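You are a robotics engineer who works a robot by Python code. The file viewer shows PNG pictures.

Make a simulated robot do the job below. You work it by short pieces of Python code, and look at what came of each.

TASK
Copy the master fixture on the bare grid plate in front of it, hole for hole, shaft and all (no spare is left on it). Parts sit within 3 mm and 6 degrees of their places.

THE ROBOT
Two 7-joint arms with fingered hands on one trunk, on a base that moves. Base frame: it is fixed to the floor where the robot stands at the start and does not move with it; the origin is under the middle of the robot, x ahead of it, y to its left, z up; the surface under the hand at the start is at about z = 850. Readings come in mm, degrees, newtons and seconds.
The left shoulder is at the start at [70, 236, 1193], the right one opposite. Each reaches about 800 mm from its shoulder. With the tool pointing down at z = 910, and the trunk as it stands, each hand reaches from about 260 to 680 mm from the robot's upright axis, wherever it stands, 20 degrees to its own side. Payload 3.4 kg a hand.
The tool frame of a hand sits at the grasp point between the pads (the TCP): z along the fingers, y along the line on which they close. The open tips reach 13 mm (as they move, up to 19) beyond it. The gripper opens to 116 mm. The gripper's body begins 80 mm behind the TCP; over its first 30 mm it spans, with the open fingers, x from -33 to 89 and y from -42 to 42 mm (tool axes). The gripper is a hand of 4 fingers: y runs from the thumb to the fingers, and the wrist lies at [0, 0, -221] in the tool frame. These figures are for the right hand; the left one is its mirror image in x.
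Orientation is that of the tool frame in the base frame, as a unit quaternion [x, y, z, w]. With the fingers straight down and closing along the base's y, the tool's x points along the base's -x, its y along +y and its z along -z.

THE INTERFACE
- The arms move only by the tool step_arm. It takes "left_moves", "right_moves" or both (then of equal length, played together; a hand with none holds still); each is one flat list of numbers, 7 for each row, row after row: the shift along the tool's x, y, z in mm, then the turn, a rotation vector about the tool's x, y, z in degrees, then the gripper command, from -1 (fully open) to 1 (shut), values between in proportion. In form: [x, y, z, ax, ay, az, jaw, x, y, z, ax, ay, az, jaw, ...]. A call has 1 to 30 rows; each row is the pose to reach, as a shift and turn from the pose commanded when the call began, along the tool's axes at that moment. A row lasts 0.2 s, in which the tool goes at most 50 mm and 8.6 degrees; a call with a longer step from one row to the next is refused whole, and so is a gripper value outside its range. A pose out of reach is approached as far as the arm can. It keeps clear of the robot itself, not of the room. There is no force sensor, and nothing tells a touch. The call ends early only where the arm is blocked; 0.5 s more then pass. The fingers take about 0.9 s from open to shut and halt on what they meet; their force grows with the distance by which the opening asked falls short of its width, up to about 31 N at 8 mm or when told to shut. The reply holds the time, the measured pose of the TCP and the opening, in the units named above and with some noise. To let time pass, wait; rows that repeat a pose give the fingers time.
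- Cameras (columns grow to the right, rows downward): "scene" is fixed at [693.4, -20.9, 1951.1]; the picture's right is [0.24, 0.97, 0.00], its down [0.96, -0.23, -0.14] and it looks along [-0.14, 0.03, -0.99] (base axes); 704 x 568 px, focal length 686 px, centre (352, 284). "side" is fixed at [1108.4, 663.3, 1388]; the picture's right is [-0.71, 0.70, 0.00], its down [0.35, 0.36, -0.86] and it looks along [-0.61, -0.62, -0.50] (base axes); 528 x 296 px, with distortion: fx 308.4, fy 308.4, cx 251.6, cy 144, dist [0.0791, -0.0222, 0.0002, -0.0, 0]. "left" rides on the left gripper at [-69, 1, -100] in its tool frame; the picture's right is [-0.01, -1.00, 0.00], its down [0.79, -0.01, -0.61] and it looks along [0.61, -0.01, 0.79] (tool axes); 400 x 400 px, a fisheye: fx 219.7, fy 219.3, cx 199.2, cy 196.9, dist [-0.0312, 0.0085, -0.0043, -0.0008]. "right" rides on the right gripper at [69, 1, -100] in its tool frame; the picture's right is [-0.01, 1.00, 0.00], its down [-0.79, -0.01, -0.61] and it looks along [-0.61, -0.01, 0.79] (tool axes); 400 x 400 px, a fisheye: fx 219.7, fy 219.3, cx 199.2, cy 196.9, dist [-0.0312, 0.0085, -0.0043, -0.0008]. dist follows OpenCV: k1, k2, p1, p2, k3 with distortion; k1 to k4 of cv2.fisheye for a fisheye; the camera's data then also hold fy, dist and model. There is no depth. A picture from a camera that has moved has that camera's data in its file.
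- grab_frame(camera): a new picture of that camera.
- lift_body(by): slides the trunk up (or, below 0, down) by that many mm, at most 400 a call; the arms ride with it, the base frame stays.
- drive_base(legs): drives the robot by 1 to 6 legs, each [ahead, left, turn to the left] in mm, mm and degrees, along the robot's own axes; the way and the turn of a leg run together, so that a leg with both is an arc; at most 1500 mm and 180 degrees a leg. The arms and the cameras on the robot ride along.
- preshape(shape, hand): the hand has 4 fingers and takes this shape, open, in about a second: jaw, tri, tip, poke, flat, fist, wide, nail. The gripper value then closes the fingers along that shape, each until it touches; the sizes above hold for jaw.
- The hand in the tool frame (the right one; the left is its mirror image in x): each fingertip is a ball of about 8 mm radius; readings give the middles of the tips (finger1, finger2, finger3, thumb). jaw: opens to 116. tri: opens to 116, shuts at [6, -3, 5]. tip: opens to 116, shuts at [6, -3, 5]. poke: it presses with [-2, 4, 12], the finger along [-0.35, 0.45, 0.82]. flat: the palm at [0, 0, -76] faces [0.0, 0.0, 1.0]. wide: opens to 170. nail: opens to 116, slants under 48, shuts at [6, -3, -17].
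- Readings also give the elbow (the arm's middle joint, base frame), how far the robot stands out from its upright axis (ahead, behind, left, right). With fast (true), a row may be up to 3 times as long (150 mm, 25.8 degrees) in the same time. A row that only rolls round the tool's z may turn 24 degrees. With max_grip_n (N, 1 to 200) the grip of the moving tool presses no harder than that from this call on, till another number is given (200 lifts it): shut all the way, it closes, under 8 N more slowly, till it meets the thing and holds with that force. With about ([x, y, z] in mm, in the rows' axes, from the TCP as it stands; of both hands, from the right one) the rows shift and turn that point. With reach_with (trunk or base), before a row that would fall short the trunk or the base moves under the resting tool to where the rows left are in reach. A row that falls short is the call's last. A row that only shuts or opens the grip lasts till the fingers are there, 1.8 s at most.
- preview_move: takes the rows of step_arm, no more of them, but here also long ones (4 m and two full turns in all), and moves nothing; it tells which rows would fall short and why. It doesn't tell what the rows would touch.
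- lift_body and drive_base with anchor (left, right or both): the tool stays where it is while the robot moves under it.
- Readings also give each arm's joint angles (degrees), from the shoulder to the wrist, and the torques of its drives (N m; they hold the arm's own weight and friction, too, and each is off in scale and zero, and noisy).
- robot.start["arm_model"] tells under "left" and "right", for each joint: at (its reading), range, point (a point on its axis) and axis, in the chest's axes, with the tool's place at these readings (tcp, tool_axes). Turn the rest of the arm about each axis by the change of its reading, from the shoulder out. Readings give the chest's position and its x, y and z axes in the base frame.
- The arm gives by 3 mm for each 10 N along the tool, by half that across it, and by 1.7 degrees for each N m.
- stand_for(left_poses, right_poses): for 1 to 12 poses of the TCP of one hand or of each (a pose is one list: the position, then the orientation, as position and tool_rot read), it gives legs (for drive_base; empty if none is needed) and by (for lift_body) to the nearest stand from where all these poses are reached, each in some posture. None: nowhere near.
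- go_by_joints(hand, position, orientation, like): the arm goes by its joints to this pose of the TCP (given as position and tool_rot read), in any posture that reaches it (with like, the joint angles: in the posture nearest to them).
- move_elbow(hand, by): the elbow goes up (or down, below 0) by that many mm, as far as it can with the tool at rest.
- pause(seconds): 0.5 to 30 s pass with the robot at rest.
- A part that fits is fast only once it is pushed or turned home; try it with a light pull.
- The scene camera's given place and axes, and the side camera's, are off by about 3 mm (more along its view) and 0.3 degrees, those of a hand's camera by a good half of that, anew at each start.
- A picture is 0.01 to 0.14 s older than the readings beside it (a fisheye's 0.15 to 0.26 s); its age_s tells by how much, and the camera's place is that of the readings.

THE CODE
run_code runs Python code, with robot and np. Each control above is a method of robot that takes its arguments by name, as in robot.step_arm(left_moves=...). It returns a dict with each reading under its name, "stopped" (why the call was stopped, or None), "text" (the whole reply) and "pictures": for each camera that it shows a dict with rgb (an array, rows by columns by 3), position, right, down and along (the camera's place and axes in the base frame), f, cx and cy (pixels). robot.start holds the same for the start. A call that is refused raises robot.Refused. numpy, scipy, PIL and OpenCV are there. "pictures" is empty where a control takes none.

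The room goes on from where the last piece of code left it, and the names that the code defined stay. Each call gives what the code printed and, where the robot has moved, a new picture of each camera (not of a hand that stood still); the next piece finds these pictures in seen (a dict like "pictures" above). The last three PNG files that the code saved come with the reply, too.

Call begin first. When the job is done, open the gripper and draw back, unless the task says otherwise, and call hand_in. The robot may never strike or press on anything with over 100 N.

Request:
begin()

```text
The code runs in /workdir/runs/start0.
time: 0.0
left_position: [381.4, 284.1, 1149.3]
left_tool_rot: [-0.001, 1.0, 0.0, 0.0]
left_opening: 116.0
left_shape: jaw
left_fingertips: [[-18.3, 65.7, 4.3], [19.8, 65.8, 5.2], [19.0, -65.4, 5.3], [-18.4, -65.9, 5.1]]
left_joint angles: [-9.5, 126.0, 29.5, 115.1, -50.9, 88.8, -52.7]
left_joint torques: [6.95, 3.9, 5.02, -2.31, 0.18, 0.04, -0.03]
left_elbow: [122.0, 448.7, 1361.0]
right_position: [404.5, -75.5, 1088.0]
right_tool_rot: [0.0, 1.0, -0.001, 0.0]
right_opening: 116.2
right_shape: jaw
right_fingertips: [[18.2, 66.1, 5.0], [-19.4, 66.2, 5.6], [-19.1, -65.5, 5.3], [19.0, -66.4, 5.0]]
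right_joint angles: [83.7, 27.8, -62.3, 108.3, 92.3, -115.2, -10.4]
right_joint torques: [9.87, 0.89, 4.84, -0.22, 0.01, -0.12, -0.14]
right_elbow: [323.5, -342.7, 1178.6]
trunk travel left (down, up): [-700.0, 240.0]
robot x, y, heading: [-1.7, 1.8, 0.0]
stands out: [477.0, 263.0, 528.0, 409.0]
chest position: [2.7, 0.9, 1193.2]
chest axes: [[1.0, 0.0, -0.0024], [0.0, 1.0, -0.0007], [0.0024, 0.0007, 1.0]]
at 0 s; pictures: scene, right, left, side
```

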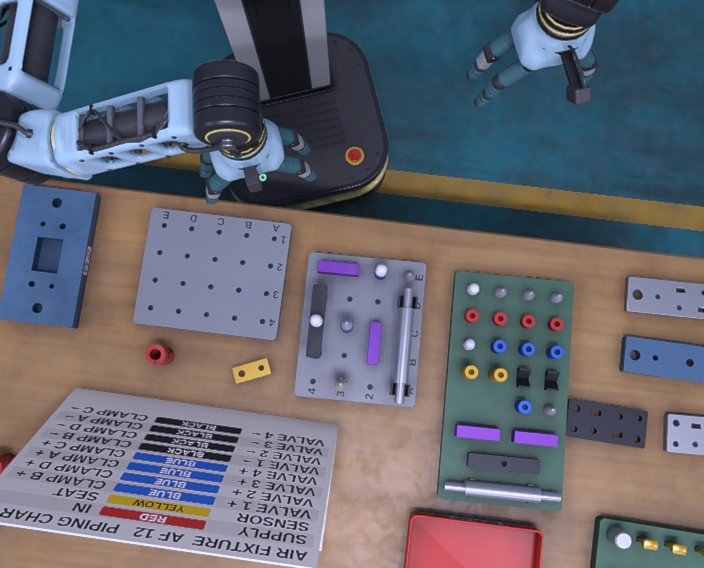

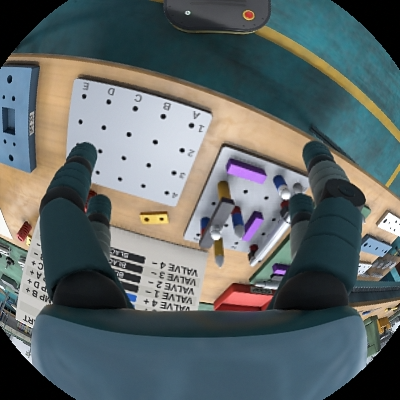

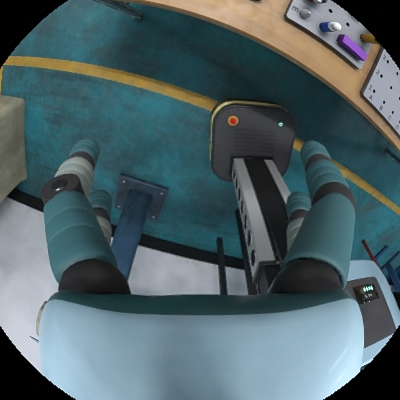

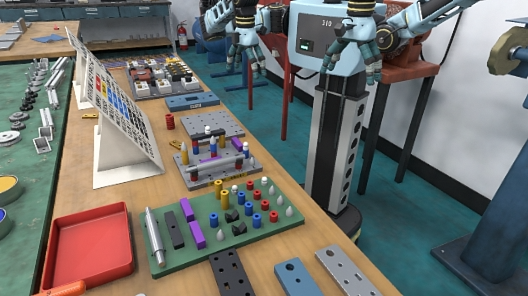

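```python
import cv2, os, json
from PIL import Image
print(robot.start.keys())
P=robot.start['pictures']
for k,v in P.items():
    print(k,{a:(b if a!='rgb' else b.shape) for a,b in v.items()})
def crop(img,x0,y0,x1,y1,s,name):
    c=img[y0:y1,x0:x1]
    c=cv2.resize(c,None,fx=s,fy=s,interpolation=cv2.INTER_CUBIC)
    Image.fromarray(c).save(name)
crop(P['scene']['rgb'],280,235,440,420,6,'a.png')
crop(P['scene']['rgb'],425,255,590,520,4,'b.png')
crop(P['side']['rgb'],130,100,320,290,5,'c.png')
print(robot.start['arm_model'])
print(robot.start['text'])
```

```text
dict_keys(['stopped', 'text', 'time', 'left_position', 'left_tool_rot', 'left_opening', 'left_shape', 'left_fingertips', 'left_joint angles', 'left_joint torques', 'left_elbow', 'right_position', 'right_tool_rot', 'right_opening', 'right_shape', 'right_fingertips', 'right_joint angles', 'right_joint torques', 'right_elbow', 'trunk travel left (down, up)', 'robot x, y, heading', 'stands out', 'chest position', 'chest axes', 'pictures', 'arm_model'])
scene {'position': array([ 693.4,  -20.9, 1951.1]), 'right': array([0.2364, 0.9716, 0.    ]), 'down': array([ 0.962 , -0.2341, -0.1409]), 'along': array([-0.1369,  0.0333, -0.99  ]), 'f': 686.1, 'cx': 352.0, 'cy': 284.0, 'age_s': 0.044, 'rgb': (568, 704, 3)}
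right {'position': array([ 336.3,  -75.2, 1187.5]), 'right': array([ 0.0097,  1.    , -0.0014]), 'down': array([ 0.7953, -0.0069,  0.6062]), 'along': array([ 0.6062, -0.007 , -0.7953]), 'f': 219.7, 'cx': 199.2, 'cy': 196.9, 'fy': 219.3, 'dist': array([-0.0312,  0.0085, -0.0043, -0.0008]), 'model': 'fisheye', 'age_s': 0.172, 'rgb': (400, 400, 3)}
left {'position': array([ 448.5,  283.8, 1249. ]), 'right': array([ 9.800e-03, -9.999e-01,  8.000e-04]), 'down': array([-0.7941, -0.0072,  0.6078]), 'along': array([-0.6077, -0.0065, -0.7941]), 'f': 219.7, 'cx': 199.2, 'cy': 196.9, 'fy': 219.3, 'dist': array([-0.0312,  0.0085, -0.0043, -0.0008]), 'model': 'fisheye', 'age_s': 0.229, 'rgb': (400, 400, 3)}
side {'position': array([1108.4,  663.3, 1388. ]), 'right': array([-0.7124,  0.7018,  0.    ]), 'down': array([ 0.3526,  0.3579, -0.8646]), 'along': array([-0.6068, -0.6159, -0.5024]), 'f': 308.4, 'cx': 251.6, 'cy': 144.0, 'fy': 308.4, 'dist': array([ 0.0791, -0.0222,  0.0002, -0.    ,  0.    ]), 'model': 'radial', 'age_s': 0.089, 'rgb': (296, 528, 3)}
{'left': {'at': [-9.46, 126.04, 29.48, 115.12, -50.92, 88.76, -52.65], 'range': [[-66.0, 170.0], [-23.0, 147.0], [-147.0, 147.0], [2.0, 144.0], [-164.0, 164.0], [-115.0, 115.0], [-172.0, 172.0]], 'point': [[67.2, 168.3, 0.4], [67.2, 235.2, 0.4], [75.0, 301.6, 48.1], [119.7, 448.0, 166.6], [210.7, 406.6, 182.9], [374.9, 281.7, 178.9], [375.1, 281.7, 123.9]], 'axis': [[0.0, -1.0, -0.0007], [0.9868, 0.0001, -0.162], [-0.0953, -0.8082, -0.5811], [0.3716, 0.5127, -0.774], [-0.7956, 0.6055, 0.019], [0.6056, 0.7957, 0.0033], [-0.0041, -0.0011, 1.0]], 'slides': [False, False, False, False, False, False, False], 'tcp': [375.8, 281.9, -42.5], 'tool_axes': [[-1.0, -0.0012, -0.0041], [-0.0012, 1.0, 0.0011], [0.0041, 0.0011, -1.0]]}, 'right': {'at':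 [83.67, 27.82, -62.29, 108.26, 92.32, -115.22, -10.43], 'range': [[-66.0, 170.0], [-23.0, 147.0], [-147.0, 147.0], [2.0, 144.0], [-164.0, 164.0], [-115.0, 115.0], [-172.0, 172.0]], 'point': [[67.2, -170.0, 0.1], [67.2, -236.9, 0.1], [139.3, -275.2, -7.8], [320.9, -342.1, -14.1], [364.7, -261.4, 28.5], [398.2, -77.8, 116.7], [398.4, -77.8, 61.7]], 'axis': [[0.0, -1.0, -0.0007], [-0.1079, 0.0007, -0.9942], [0.8793, -0.4666, -0.0958], [-0.1202, -0.412, 0.9032], [0.1622, 0.8895, 0.4273], [0.9835, -0.1811, 0.0035], [0.0037, 0.0007, -1.0]], 'slides': [False, False, False, False, False, False, False], 'tcp': [399.0, -77.7, -104.7], 'tool_axes': [[-1.0, 0.0001, -0.0037], [0.0001, 1.0, 0.0007], [0.0037, 0.0007, -1.0]]}}
time: 0.0
left_position: [381.4, 284.1, 1149.3]
left_tool_rot: [-0.001, 1.0, 0.0, 0.0]
left_opening: 116.0
left_shape: jaw
left_fingertips: [[-18.3, 65.7, 4.3], [19.8, 65.8, 5.2], [19.0, -65.4, 5.3], [-18.4, -65.9, 5.1]]
left_joint angles: [-9.5, 126.0, 29.5, 115.1, -50.9, 88.8, -52.7]
left_joint torques: [6.95, 3.9, 5.02, -2.31, 0.18, 0.04, -0.03]
left_elbow: [122.0, 448.7, 1361.0]
right_position: [404.5, -75.5, 1088.0]
right_tool_rot: [0.0, 1.0, -0.001, 0.0]
right_opening: 116.2
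right_shape: jaw
right_fingertips: [[18.2, 66.1, 5.0], [-19.4, 66.2, 5.6], [-19.1, -65.5, 5.3], [19.0, -66.4, 5.0]]
right_joint angles: [83.7, 27.8, -62.3, 108.3, 92.3, -115.2, -10.4]
right_joint torques: [9.87, 0.89, 4.84, -0.22, 0.01, -0.12, -0.14]
right_elbow: [323.5, -342.7, 1178.6]
trunk travel left (down, up): [-700.0, 240.0]
robot x, y, heading: [-1.7, 1.8, 0.0]
stands out: [477.0, 263.0, 528.0, 409.0]
chest position: [2.7, 0.9, 1193.2]
chest axes: [[1.0, 0.0, -0.0024], [0.0, 1.0, -0.0007], [0.0024, 0.0007, 1.0]]
at 0 s; pictures: a.png, b.png, c.png
```

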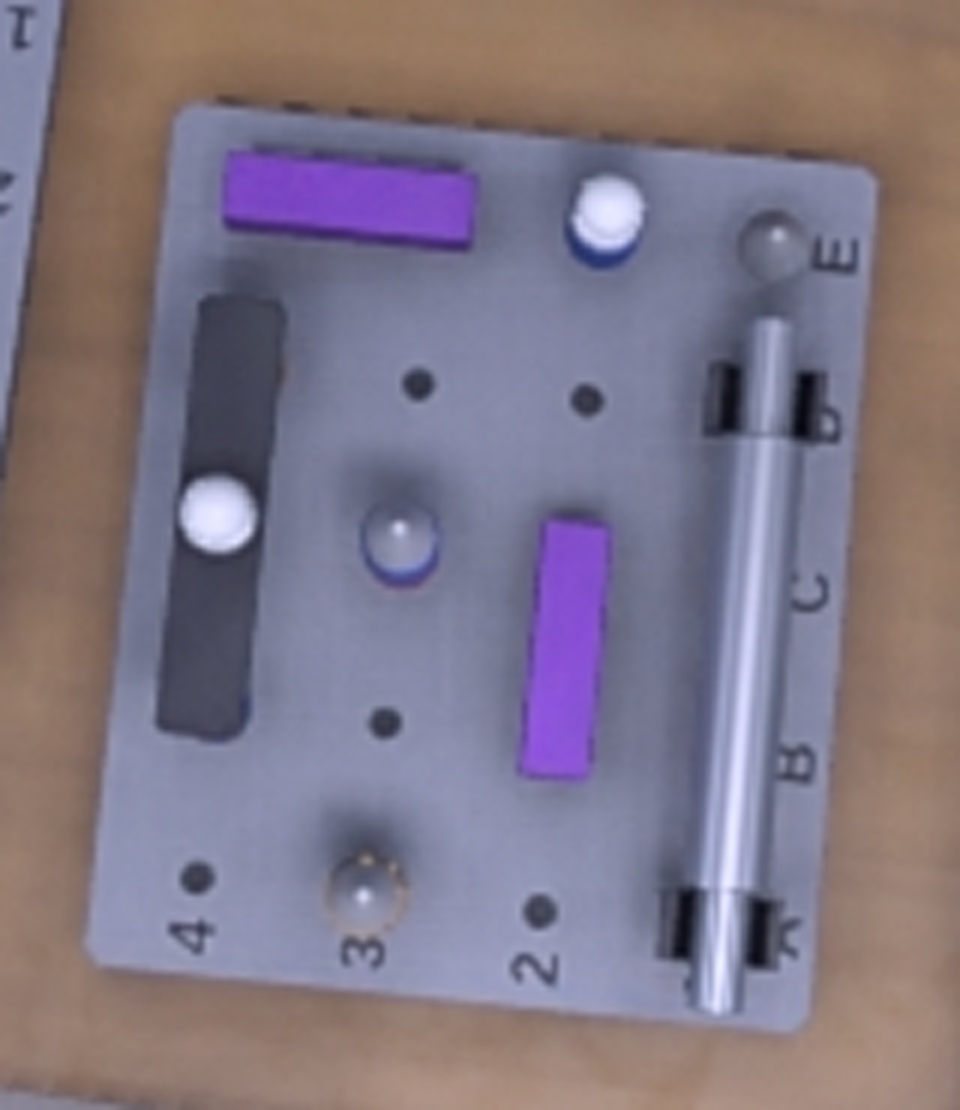

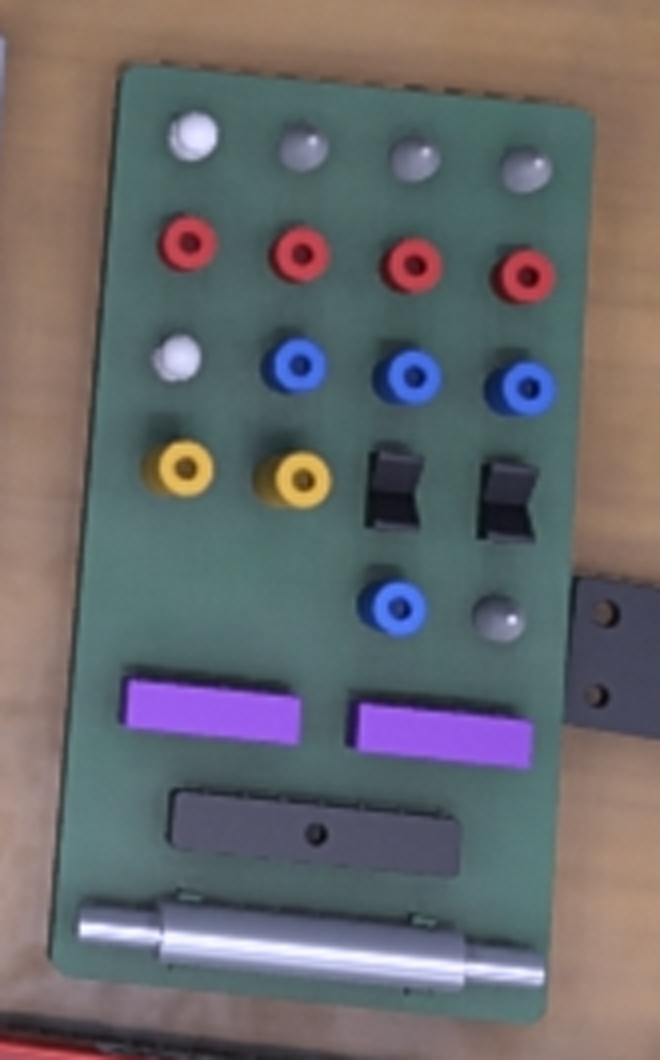

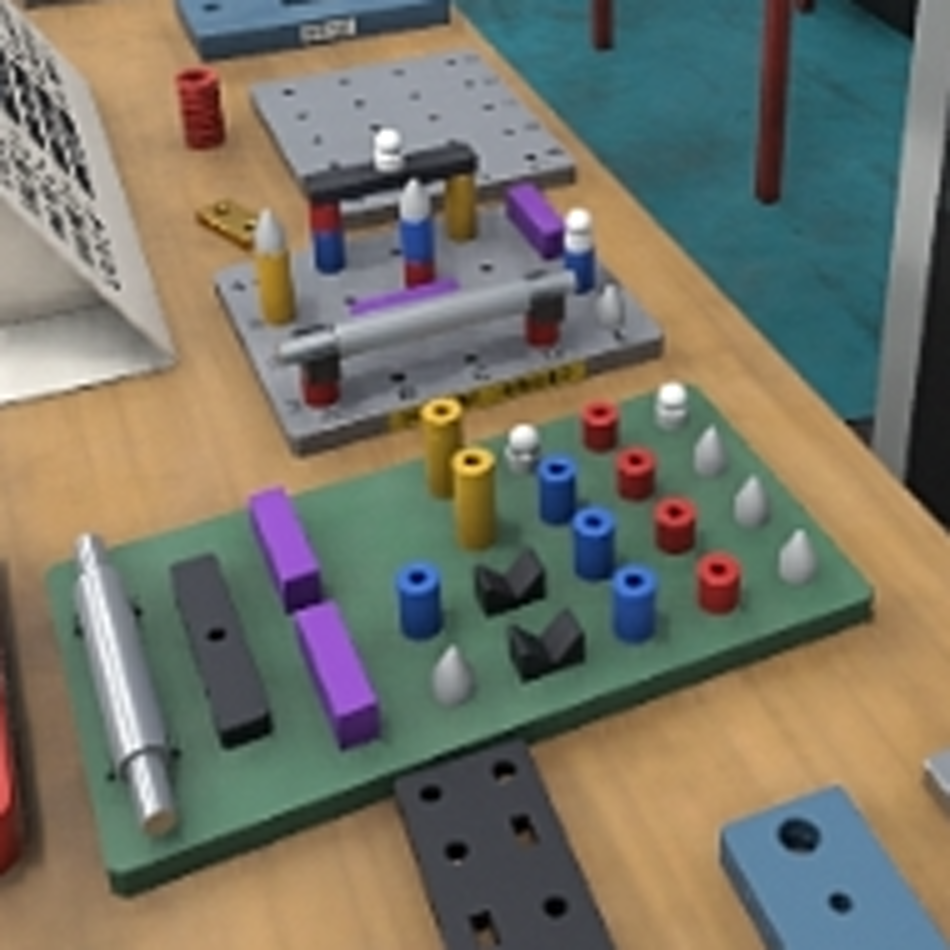

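```python
import time
lib = r'''
import numpy as np, cv2, time, pickle
from PIL import Image
from scipy.spatial.transform import Rotation as Rot
from scipy.optimize import least_squares
np.set_printoptions(precision=2, suppress=True, linewidth=160)
def camR(c): return np.array([c['right'],c['down'],c['along']],float).T
def proj_c(c,Xc):
    Xc=np.atleast_2d(Xc); m=c.get('model'); fx=c['f']; fy=c.get('fy',fx)
    if m=='fisheye':
        r=np.hypot(Xc[:,0],Xc[:,1])+1e-12; th=np.arctan2(r,Xc[:,2]); k=c['dist']
        td=th*(1+k[0]*th**2+k[1]*th**4+k[2]*th**6+k[3]*th**8)
        x=Xc[:,0]/r*td; y=Xc[:,1]/r*td
    else:
        x=Xc[:,0]/Xc[:,2]; y=Xc[:,1]/Xc[:,2]
        if m=='radial':
            k=c['dist']; r2=x*x+y*y; s=1+k[0]*r2+k[1]*r2**2+k[4]*r2**3
            x,y=x*s+2*k[2]*x*y+k[3]*(r2+2*x*x), y*s+k[2]*(r2+2*y*y)+2*k[3]*x*y
    return np.stack([fx*x+c['cx'],fy*y+c['cy']],1)
def proj(c,X):
    X=np.atleast_2d(np.array(X,float))
    return proj_c(c,(X-c['position'])@camR(c))
def ray_c(c,uv):
    uv=np.atleast_2d(np.array(uv,float)); m=c.get('model'); fx=c['f']; fy=c.get('fy',fx)
    x=(uv[:,0]-c['cx'])/fx; y=(uv[:,1]-c['cy'])/fy
    if m=='fisheye':
        td=np.hypot(x,y)+1e-12; th=td.copy(); k=c['dist']
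        for _ in range(20): th=td/(1+k[0]*th**2+k[1]*th**4+k[2]*th**6+k[3]*th**8)
        d=np.stack([x/td*np.sin(th),y/td*np.sin(th),np.cos(th)],1)
    else:
        if m=='radial':
            k=c['dist']; x0,y0=x.copy(),y.copy()
            for _ in range(20):
                r2=x*x+y*y; s=1+k[0]*r2+k[1]*r2**2+k[4]*r2**3
                x=x0/s; y=y0/s
        d=np.stack([x,y,np.ones_like(x)],1); d/=np.linalg.norm(d,axis=1)[:,None]
    return d
def ray(c,uv): return ray_c(c,uv)@camR(c).T
def onz(c,uv,z):
    d=ray(c,uv); t=(z-c['position'][2])/d[:,2]
    return c['position']+d*t[:,None]
def tri(cs,uvs):
    A=np.zeros((3,3)); b=np.zeros(3)
    for c,uv in zip(cs,uvs):
        d=ray(c,uv)[0]; M=np.eye(3)-np.outer(d,d); A+=M; b+=M@c['position']
    return np.linalg.solve(A,b)
def crop(img,x0,y0,x1,y1,s,name=None):
    c=cv2.resize(img[y0:y1,x0:x1],None,fx=s,fy=s,interpolation=cv2.INTER_CUBIC)
    if name: Image.fromarray(c).save(name)
    return c
def save(img,name): Image.fromarray(img).save(name)
'''
open('lib1.py','w').write(lib); exec(lib)
S=P['scene']
for n,uv,z in [('bareA1',(274,239),862),('bareE1',(164,229),862),('bareE4',(151,307),862),('bareA4',(263,319),862),
 ('mA4',(313,381.5),862),('mA2',(370,387),862),('mD3',(349.7,299),862),('mD2',(378,301.7),862),
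 ('tray00',(473,289),880),('tray03',(556,297),880),('shaft',(503,491),870),('bridge',(504,463),875),('edge1',(100,190),850),('edge2',(704,258),850)]:
    print(n,onz(S,uv,z)[0])
crop(P['scene']['rgb'],120,195,305,350,5,'a.png')
crop(P['right']['rgb'],180,130,330,280,6,'b.png')
```

```text
bareA1 [441.47 -89.53 862.  ]
bareE1 [ 383.16 -259.22  862.  ]
bareE4 [ 502.99 -304.68  862.  ]
bareA4 [ 563.99 -135.23  862.  ]
mA4 [678.7  -80.42 862.  ]
mA2 [708.18   4.57 862.  ]
mD3 [565.46   6.43 862.  ]
mD2 [580.37  49.34 862.  ]
tray00 [598.08 198.44 880.  ]
tray03 [641.19 321.96 880.  ]
shaft [908.43 163.91 870.  ]
bridge [867.85 175.58 875.  ]
edge1 [ 290.11 -351.55  850.  ]
edge2 [635.17 583.68 850.  ]
at 0 s; pictures: a.png, b.png
```

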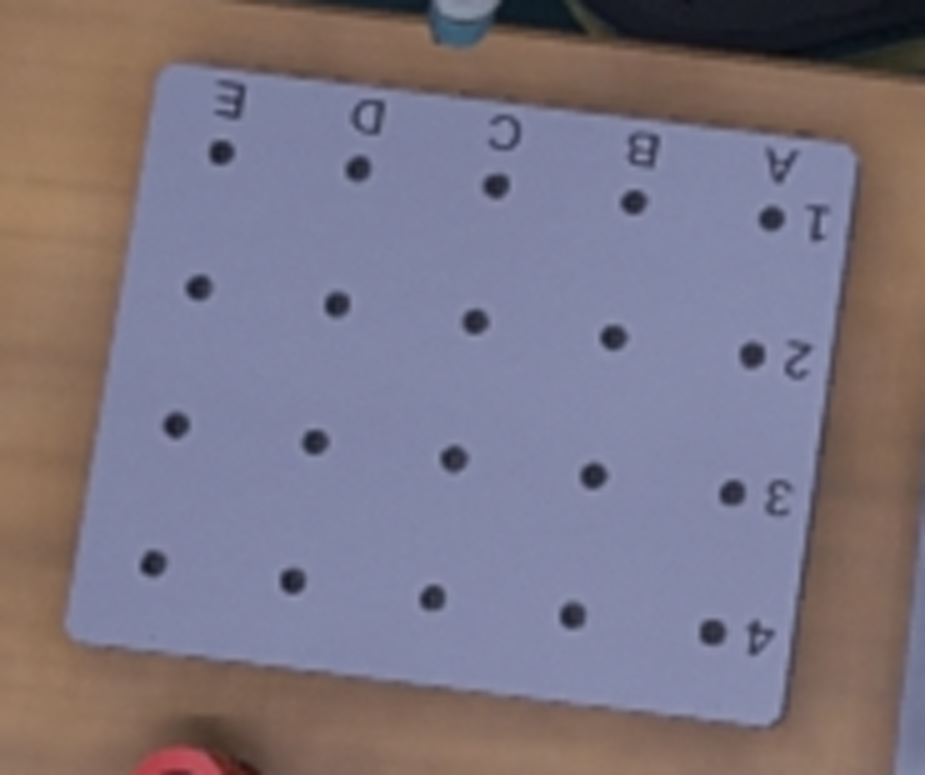

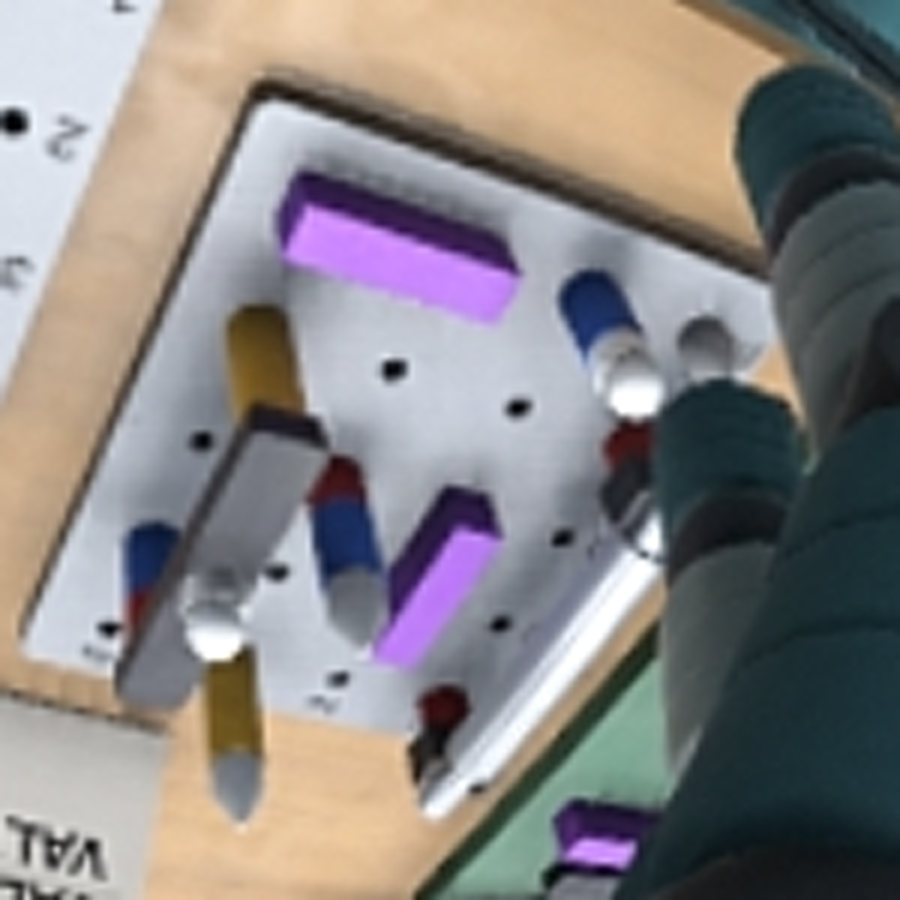

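```python
for i in range(4):
    r=robot.pause(seconds=0.5); print(r['right_position'],r['right_tool_rot'],r['robot x, y, heading'],r['chest position'])
ims=[]
for sh in ['tri','tip','nail','jaw']:
    r=robot.preshape(shape=sh,hand='right'); print(sh,r['right_opening'],r['right_fingertips'])
    row=[]
    for j in [0,0.4,0.65,1]:
        r=robot.step_arm(right_moves=[0,0,0,0,0,0,j]*3)
        print('  ',j,r['right_opening'],r['right_fingertips'])
        row.append(r['pictures']['right']['rgb'])
    ims.append(np.hstack(row))
save(np.vstack(ims),'a.png')
print(r['text'])
```

```text
[404.4, -75.5, 1087.6] [0.0, 1.0, -0.001, 0.0] [-1.7, 1.8, 0.0] [2.8, 1.0, 1193.2]
[404.4, -75.4, 1088.2] [0.0, 1.0, -0.001, 0.0] [-1.7, 1.8, 0.0] [2.7, 1.0, 1193.2]
[404.4, -75.4, 1088.2] [0.0, 1.0, -0.001, 0.0] [-1.7, 1.8, 0.0] [2.7, 1.0, 1193.2]
[404.4, -75.4, 1088.2] [0.0, 1.0, -0.001, 0.0] [-1.7, 1.8, 0.0] [2.7, 1.0, 1193.2]
tri 116.2 [[18.2, 66.1, 5.0], [-19.4, 66.2, 5.6], [-19.1, -65.5, 5.3], [19.0, -66.4, 5.0]]
   0 57.4 [[19.4, 37.3, 3.9], [-18.6, 37.2, 4.3], [-18.7, -36.9, 3.9], [19.0, -36.9, 4.6]]
Traceback (most recent call last):
  File "code3", line 11, in <module>
    row.append(r['pictures']['right']['rgb'])
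               ~~~~~~~~~~~~~^^^^^^^^^
KeyError: 'right'
at 5 s; pictures: scene, right, side
```

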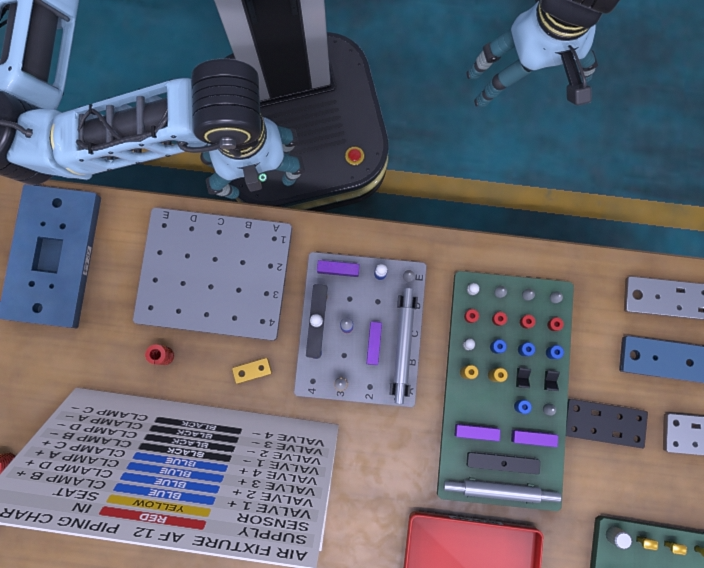

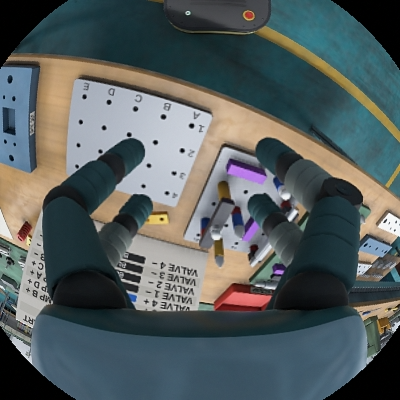

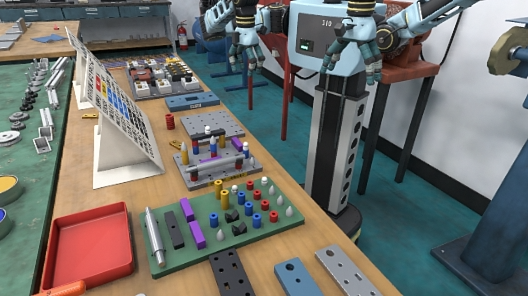

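```python
print(r['text']); 
def grab(cam='right'):
    r=robot.grab_frame(camera=cam); return r['pictures'][cam]
g=robot.grab_frame(camera='right'); print(g['text'], g.keys())
ims=[]
for sh in ['tri','tip','nail','jaw']:
    r=robot.preshape(shape=sh,hand='right'); print(sh,r['right_opening'],r['right_fingertips'])
    row=[]
    for j in [0.2,0.45,0.65,1]:
        r=robot.step_arm(right_moves=[0,0,0,0,0,0,j]*3)
        print('  ',j,r['right_opening'],r['right_fingertips'])
        robot.pause(seconds=0.5)
        row.append(grab()['rgb'])
    ims.append(np.hstack(row))
save(np.vstack(ims),'a.png')
```

```text
time: 5.4
left_position: [381.4, 284.2, 1149.7]
left_tool_rot: [-0.001, 1.0, -0.001, -0.001]
left_opening: 116.0
left_shape: jaw
left_fingertips: [[-18.3, 65.7, 4.3], [19.8, 65.8, 5.2], [19.0, -65.4, 5.3], [-18.4, -65.9, 5.1]]
left_joint angles: [-9.5, 126.1, 29.5, 115.0, -50.8, 88.8, -52.7]
left_joint torques: [6.99, 3.92, 5.07, -2.2, 0.19, 0.02, -0.04]
left_elbow: [122.0, 448.7, 1361.0]
right_position: [402.9, -76.9, 1088.1]
right_tool_rot: [0.0, 1.0, -0.001, 0.0]
right_opening: 57.4
right_shape: tri
right_fingertips: [[19.4, 37.3, 3.9], [-18.6, 37.2, 4.3], [-18.7, -36.9, 3.9], [19.0, -36.9, 4.6]]
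right_joint angles: [83.7, 27.9, -62.2, 108.5, 92.5, -115.4, -10.2]
right_joint torques: [10.28, 1.38, 4.56, -0.13, 0.02, -0.11, -0.14]
right_elbow: [323.0, -341.2, 1179.3]
right joints allow a turn about the tool's z of: [180.0, -160.0]
trunk travel left (down, up): [-700.0, 240.0]
robot x, y, heading: [-1.7, 1.8, 0.0]
stands out: [477.0, 263.0, 528.0, 410.0]
chest position: [2.7, 0.9, 1193.2]
chest axes: [[1.0, 0.0, -0.0024], [0.0, 1.0, -0.0007], [0.0024, 0.0007, 1.0]]
taken dict_keys(['stopped', 'text', 'taken', 'pictures'])
tri 115.3 [[18.8, 66.4, 5.1], [-18.6, 65.8, 5.2], [-18.6, -66.1, 4.7], [18.3, -66.2, 4.2]]
   0.2 45.4 [[18.8, 31.1, 4.5], [-19.2, 31.0, 4.9], [-18.9, -31.4, 6.0], [19.2, -30.8, 5.7]]
   0.45 32.0 [[19.1, 23.0, 4.4], [-19.0, 22.8, 5.5], [-18.7, -23.0, 4.6], [18.5, -23.6, 4.3]]
   0.65 17.3 [[19.0, 10.2, 2.7], [-19.0, 10.0, 2.3], [-19.3, -9.9, 1.9], [18.2, -13.7, 3.5]]
   1 0.0 [[19.0, 5.4, 3.9], [-19.2, 5.6, 4.0], [-19.3, -5.5, 3.4], [19.1, -3.8, 2.6]]
tip 115.8 [[18.6, 57.9, 7.5], [-19.1, 60.8, 6.9], [-18.7, -60.8, 7.4], [19.1, -63.8, 6.0]]
   0.2 45.8 [[19.3, 31.4, 5.5], [-18.9, 30.4, 5.1], [-19.2, -31.0, 5.4], [19.1, -30.8, 4.9]]
   0.45 30.1 [[19.4, 24.4, 5.0], [-19.4, 24.2, 5.4], [-18.8, -24.9, 4.9], [18.7, -24.8, 5.3]]
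   0.65 20.7 [[18.5, 17.4, 5.3], [-18.9, 17.9, 4.8], [-18.0, -18.0, 5.4], [19.2, -18.3, 3.9]]
   1 0.0 [[18.9, 4.2, 4.5], [-19.5, 5.0, 2.7], [-19.4, -4.9, 4.3], [20.3, -4.8, 2.5]]
nail 115.8 [[19.1, 59.1, 6.6], [-19.1, 58.3, 6.7], [-18.5, -57.6, 6.2], [19.1, -62.0, 6.5]]
   0.2 45.8 [[18.9, 27.5, -13.9], [-18.1, 28.3, -14.5], [-18.6, -28.8, -13.5], [18.6, -28.6, -13.0]]
   0.45 31.4 [[19.0, 24.3, -16.8], [-19.2, 22.9, -17.8], [-18.6, -23.0, -17.7], [18.8, -24.2, -17.2]]
   0.65 20.2 [[18.8, 18.2, -18.3], [-18.4, 18.8, -17.7], [-19.8, -17.5, -16.9], [19.2, -18.1, -17.0]]
   1 0.0 [[18.9, 6.3, -19.2], [-18.9, 4.9, -19.1], [-18.2, -4.4, -18.9], [18.8, -2.9, -19.1]]
jaw 114.3 [[18.3, 62.4, 5.9], [-19.6, 62.6, 6.7], [-19.3, -61.0, 6.4], [18.5, -62.2, 6.1]]
   0.2 45.2 [[19.7, 31.1, 5.1], [-18.8, 29.8, 4.9], [-19.0, -30.1, 5.4], [18.2, -31.9, 5.2]]
   0.45 31.1 [[18.3, 23.5, 5.0], [-18.6, 23.2, 5.2], [-18.7, -22.4, 5.0], [19.9, -23.8, 4.6]]
   0.65 20.4 [[19.3, 17.7, 5.4], [-19.3, 18.2, 4.9], [-19.4, -17.6, 5.1], [19.2, -17.7, 4.5]]
   1 0.0 [[19.8, 4.6, 3.9], [-19.0, 4.7, 4.1], [-18.5, -5.0, 4.0], [19.4, -4.4, 3.4]]
at 41 s; pictures: scene, right, side, a.png
```

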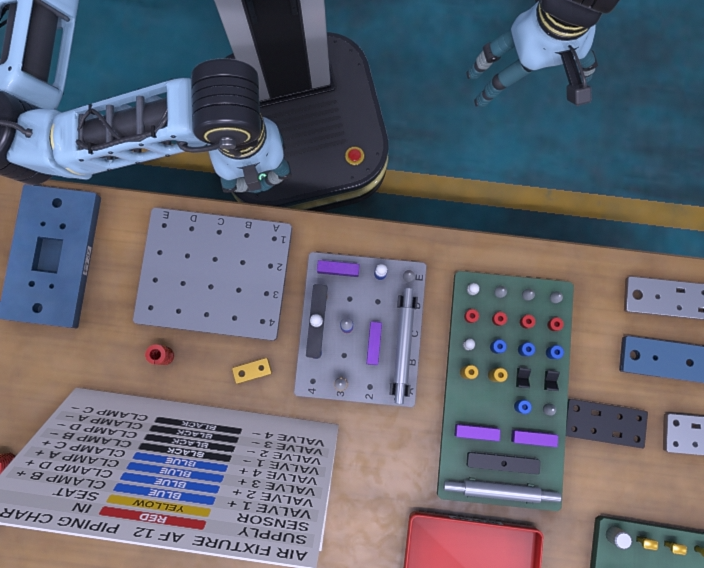

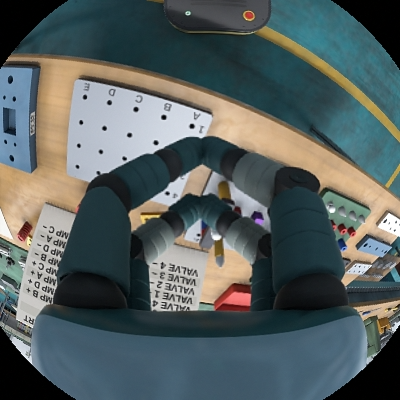

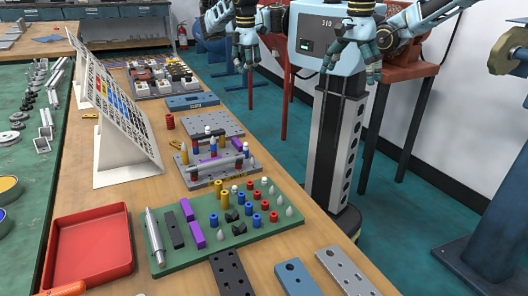

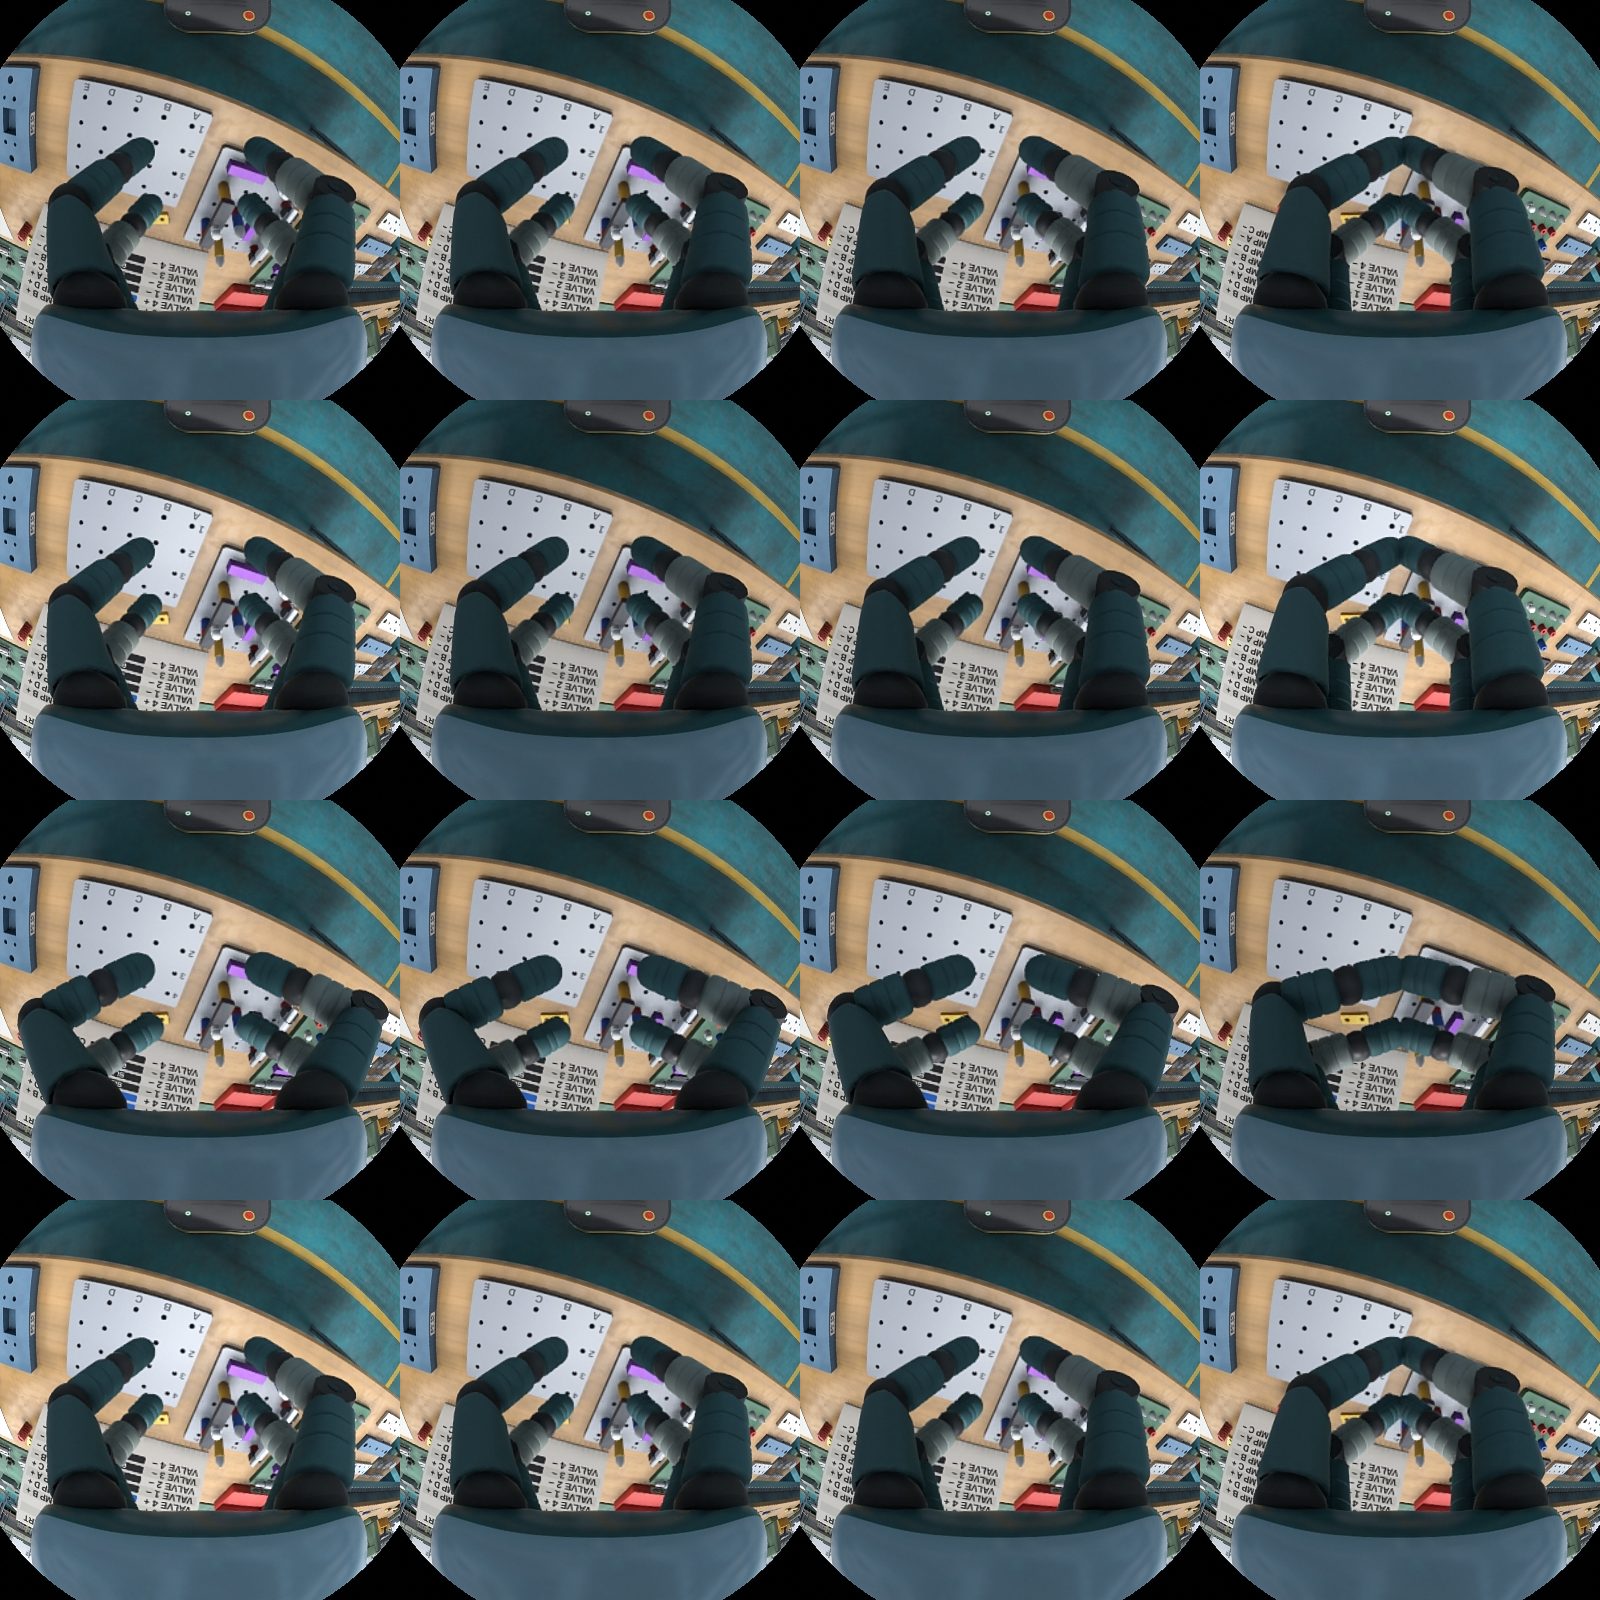

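```python
r=robot.preshape(shape='jaw',hand='right')
a=np.radians(-20); U=np.array([np.cos(a),np.sin(a),0]); V=np.array([-np.sin(a),np.cos(a),0])
def uvz(p): p=np.array(p); return np.array([p@U,p@V,p[2]])
def W(u,v,z): return u*U+v*V+np.array([0,0,z])
SD=P['side']
for n,uv,z in [('colfoot L',(262,100),200),('colfoot R',(330,88),200),('basefront',(320,208),200),('chart bl',(78,388),850),('chart br',(338,425),850),('spring',(159,354),895),('yplate',(251,370),855)]:
    p=onz(S,uv,z)[0]; print(n,p,uvz(p))
p=tri([S,SD],[(320,565),(101,86)]); print('chart top',p,uvz(p))
crop(SD['rgb'],180,0,460,260,4,'a.png')
crop(P['left']['rgb'],0,0,400,400,2.5,'b.png')
for uv in [(290,70),(325,80),(335,88),(315,90),(305,215),(330,225)]:
    d=ray(SD,uv)[0]; 
    print(uv,[ (SD['position']+d*(y-SD['position'][1])/d[1]).round() for y in (-80,0,80)])
```

```text
colfoot L [-89.82 -78.59 200.  ] [ -57.53 -104.57  200.  ]
colfoot R [-79.68 106.36 200.  ] [-111.25   72.69  200.  ]
basefront [236.06   4.11 200.  ] [220.41  84.6  200.  ]
chart bl [ 600.33 -445.73  850.  ] [ 716.57 -213.52  850.  ]
chart br [753.89 -58.33 850.  ] [728.37 203.04 850.  ]
spring [ 582.73 -298.39  895.  ] [649.64 -81.09 895.  ]
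yplate [ 637.8  -172.18  855.  ] [658.22  56.35 855.  ]
chart top [ 873.17  -99.87 1135.67] [ 854.67  204.8  1135.67]
(290, 70) [array([ 166.,  -80., 1030.]), array([ 267.,    0., 1068.]), array([ 369.,   80., 1107.])]
(325, 80) [array([-94., -80., 928.]), array([ 35.,   0., 977.]), array([ 164.,   80., 1027.])]
(335, 88) [array([-193.,  -80.,  864.]), array([-53.,   0., 921.]), array([ 87.,  80., 977.])]
(315, 90) [array([-23., -80., 899.]), array([ 99.,   0., 952.]), array([ 221.,   80., 1004.])]
(305, 215) [array([-58., -80., 129.]), array([ 67.,   0., 264.]), array([193.,  80., 400.])]
(330, 225) [array([-383.,  -80., -173.]), array([-222.,    0.,   -5.]), array([-62.,  80., 163.])]
at 42 s; pictures: scene, right, side, a.png, b.png
```

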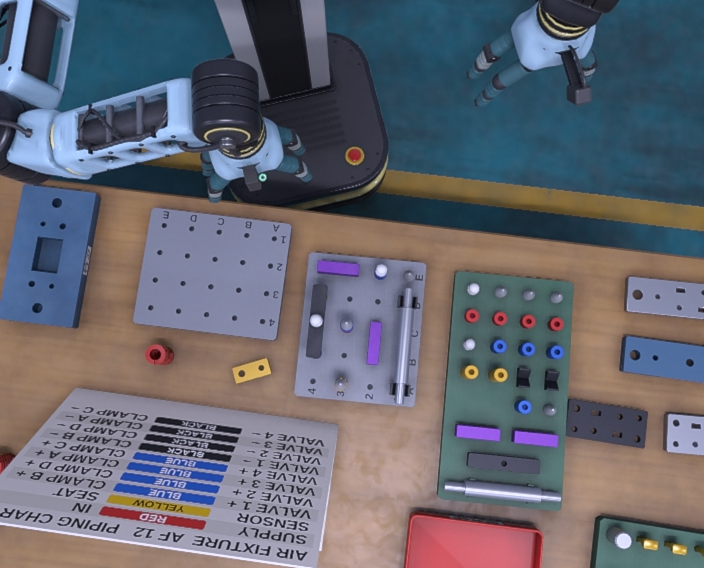

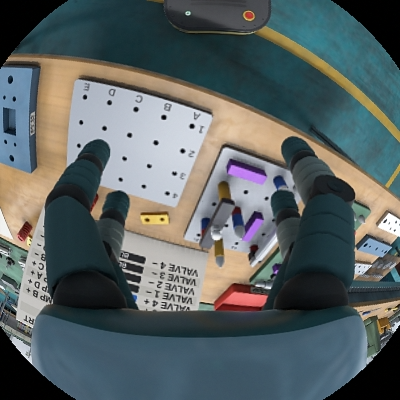

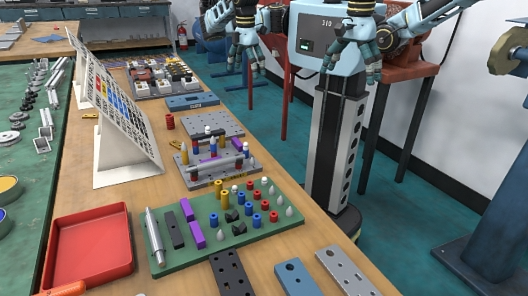

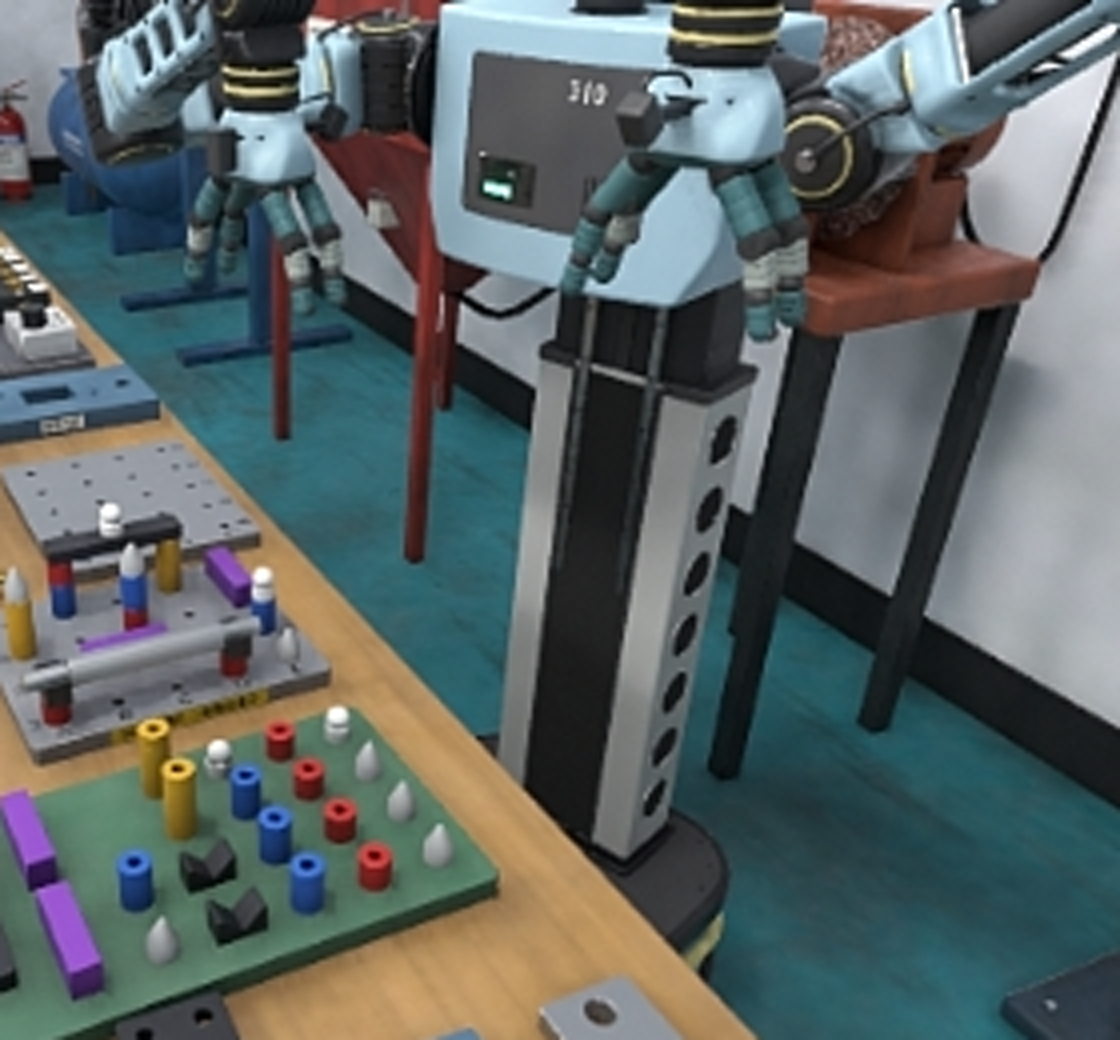

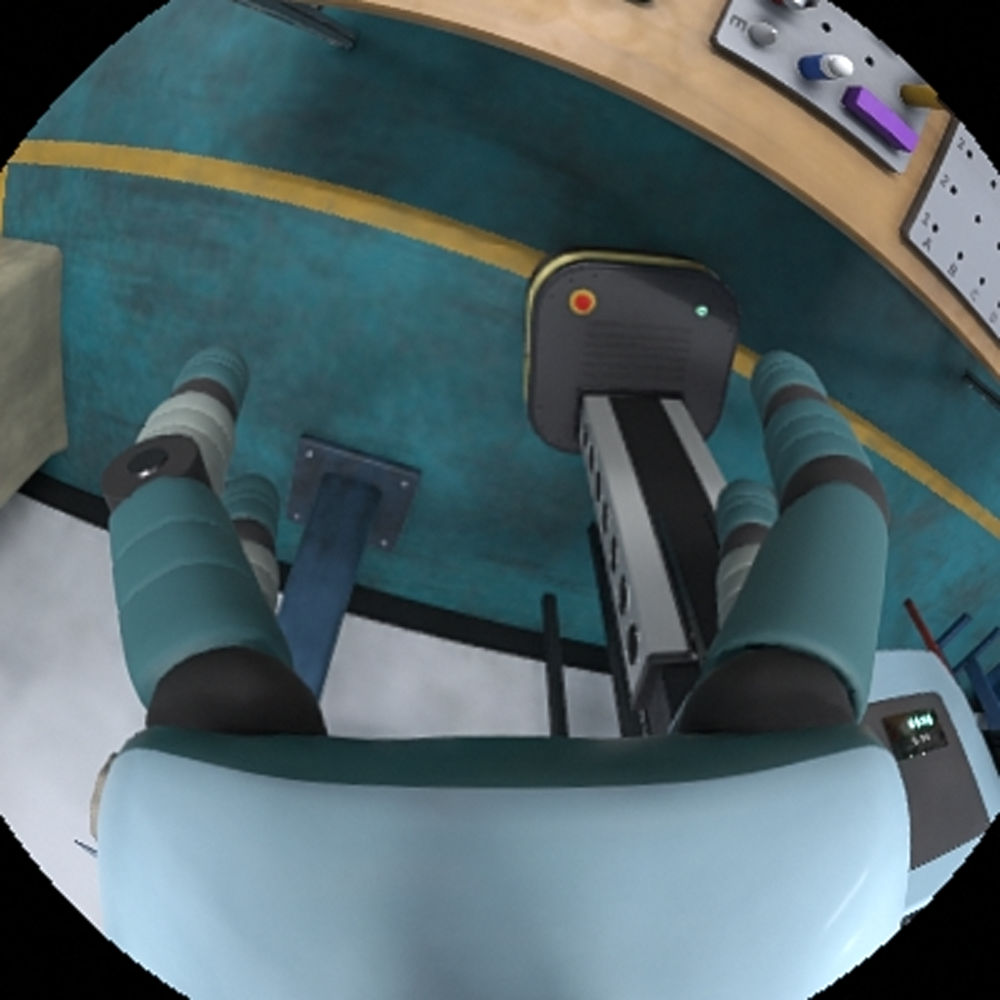

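```python
print(tri([S,SD],[(253,182),(235,37.5)]), tri([S,SD],[(578,92),(340,30)]))
r=robot.drive_base(legs=[[0,0,-20],[165,40,0]])
print(r['text'])
```

```text
[ 448.    -78.11 1190.72] [ 455.37  282.77 1258.13]
time: 45.2
left_position: [621.2, 119.6, 1148.5]
left_tool_rot: [0.172, 0.985, -0.001, -0.001]
left_opening: 116.0
left_shape: jaw
left_fingertips: [[-18.3, 65.7, 4.3], [19.8, 65.8, 5.2], [19.0, -65.4, 5.3], [-18.4, -65.9, 5.1]]
left_joint angles: [-9.5, 126.1, 29.5, 115.0, -50.8, 88.8, -52.7]
left_joint torques: [6.59, 4.18, 5.11, -2.41, 0.2, -0.03, -0.06]
left_elbow: [436.2, 362.0, 1360.6]
right_position: [520.7, -226.9, 1085.5]
right_tool_rot: [0.173, 0.985, -0.001, -0.001]
right_opening: 115.9
right_shape: jaw
right_fingertips: [[19.3, 65.9, 4.9], [-19.3, 66.0, 5.7], [-18.9, -66.2, 5.2], [19.5, -65.9, 5.2]]
right_joint angles: [83.6, 28.0, -62.2, 108.5, 92.5, -115.3, -10.3]
right_joint torques: [9.87, 0.35, 4.38, -0.29, -0.12, 0.01, -0.12]
right_elbow: [355.6, -449.1, 1180.0]
trunk travel left (down, up): [-700.0, 240.0]
robot x, y, heading: [167.1, -18.8, -19.6]
stands out: [477.0, 263.0, 527.0, 410.0]
chest position: [171.6, -18.5, 1193.8]
chest axes: [[0.9406, -0.3394, -0.0022], [0.3394, 0.9407, -0.0007], [0.0023, -0.0001, 1.0]]
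at 45 s; pictures: scene, right, left, side
```

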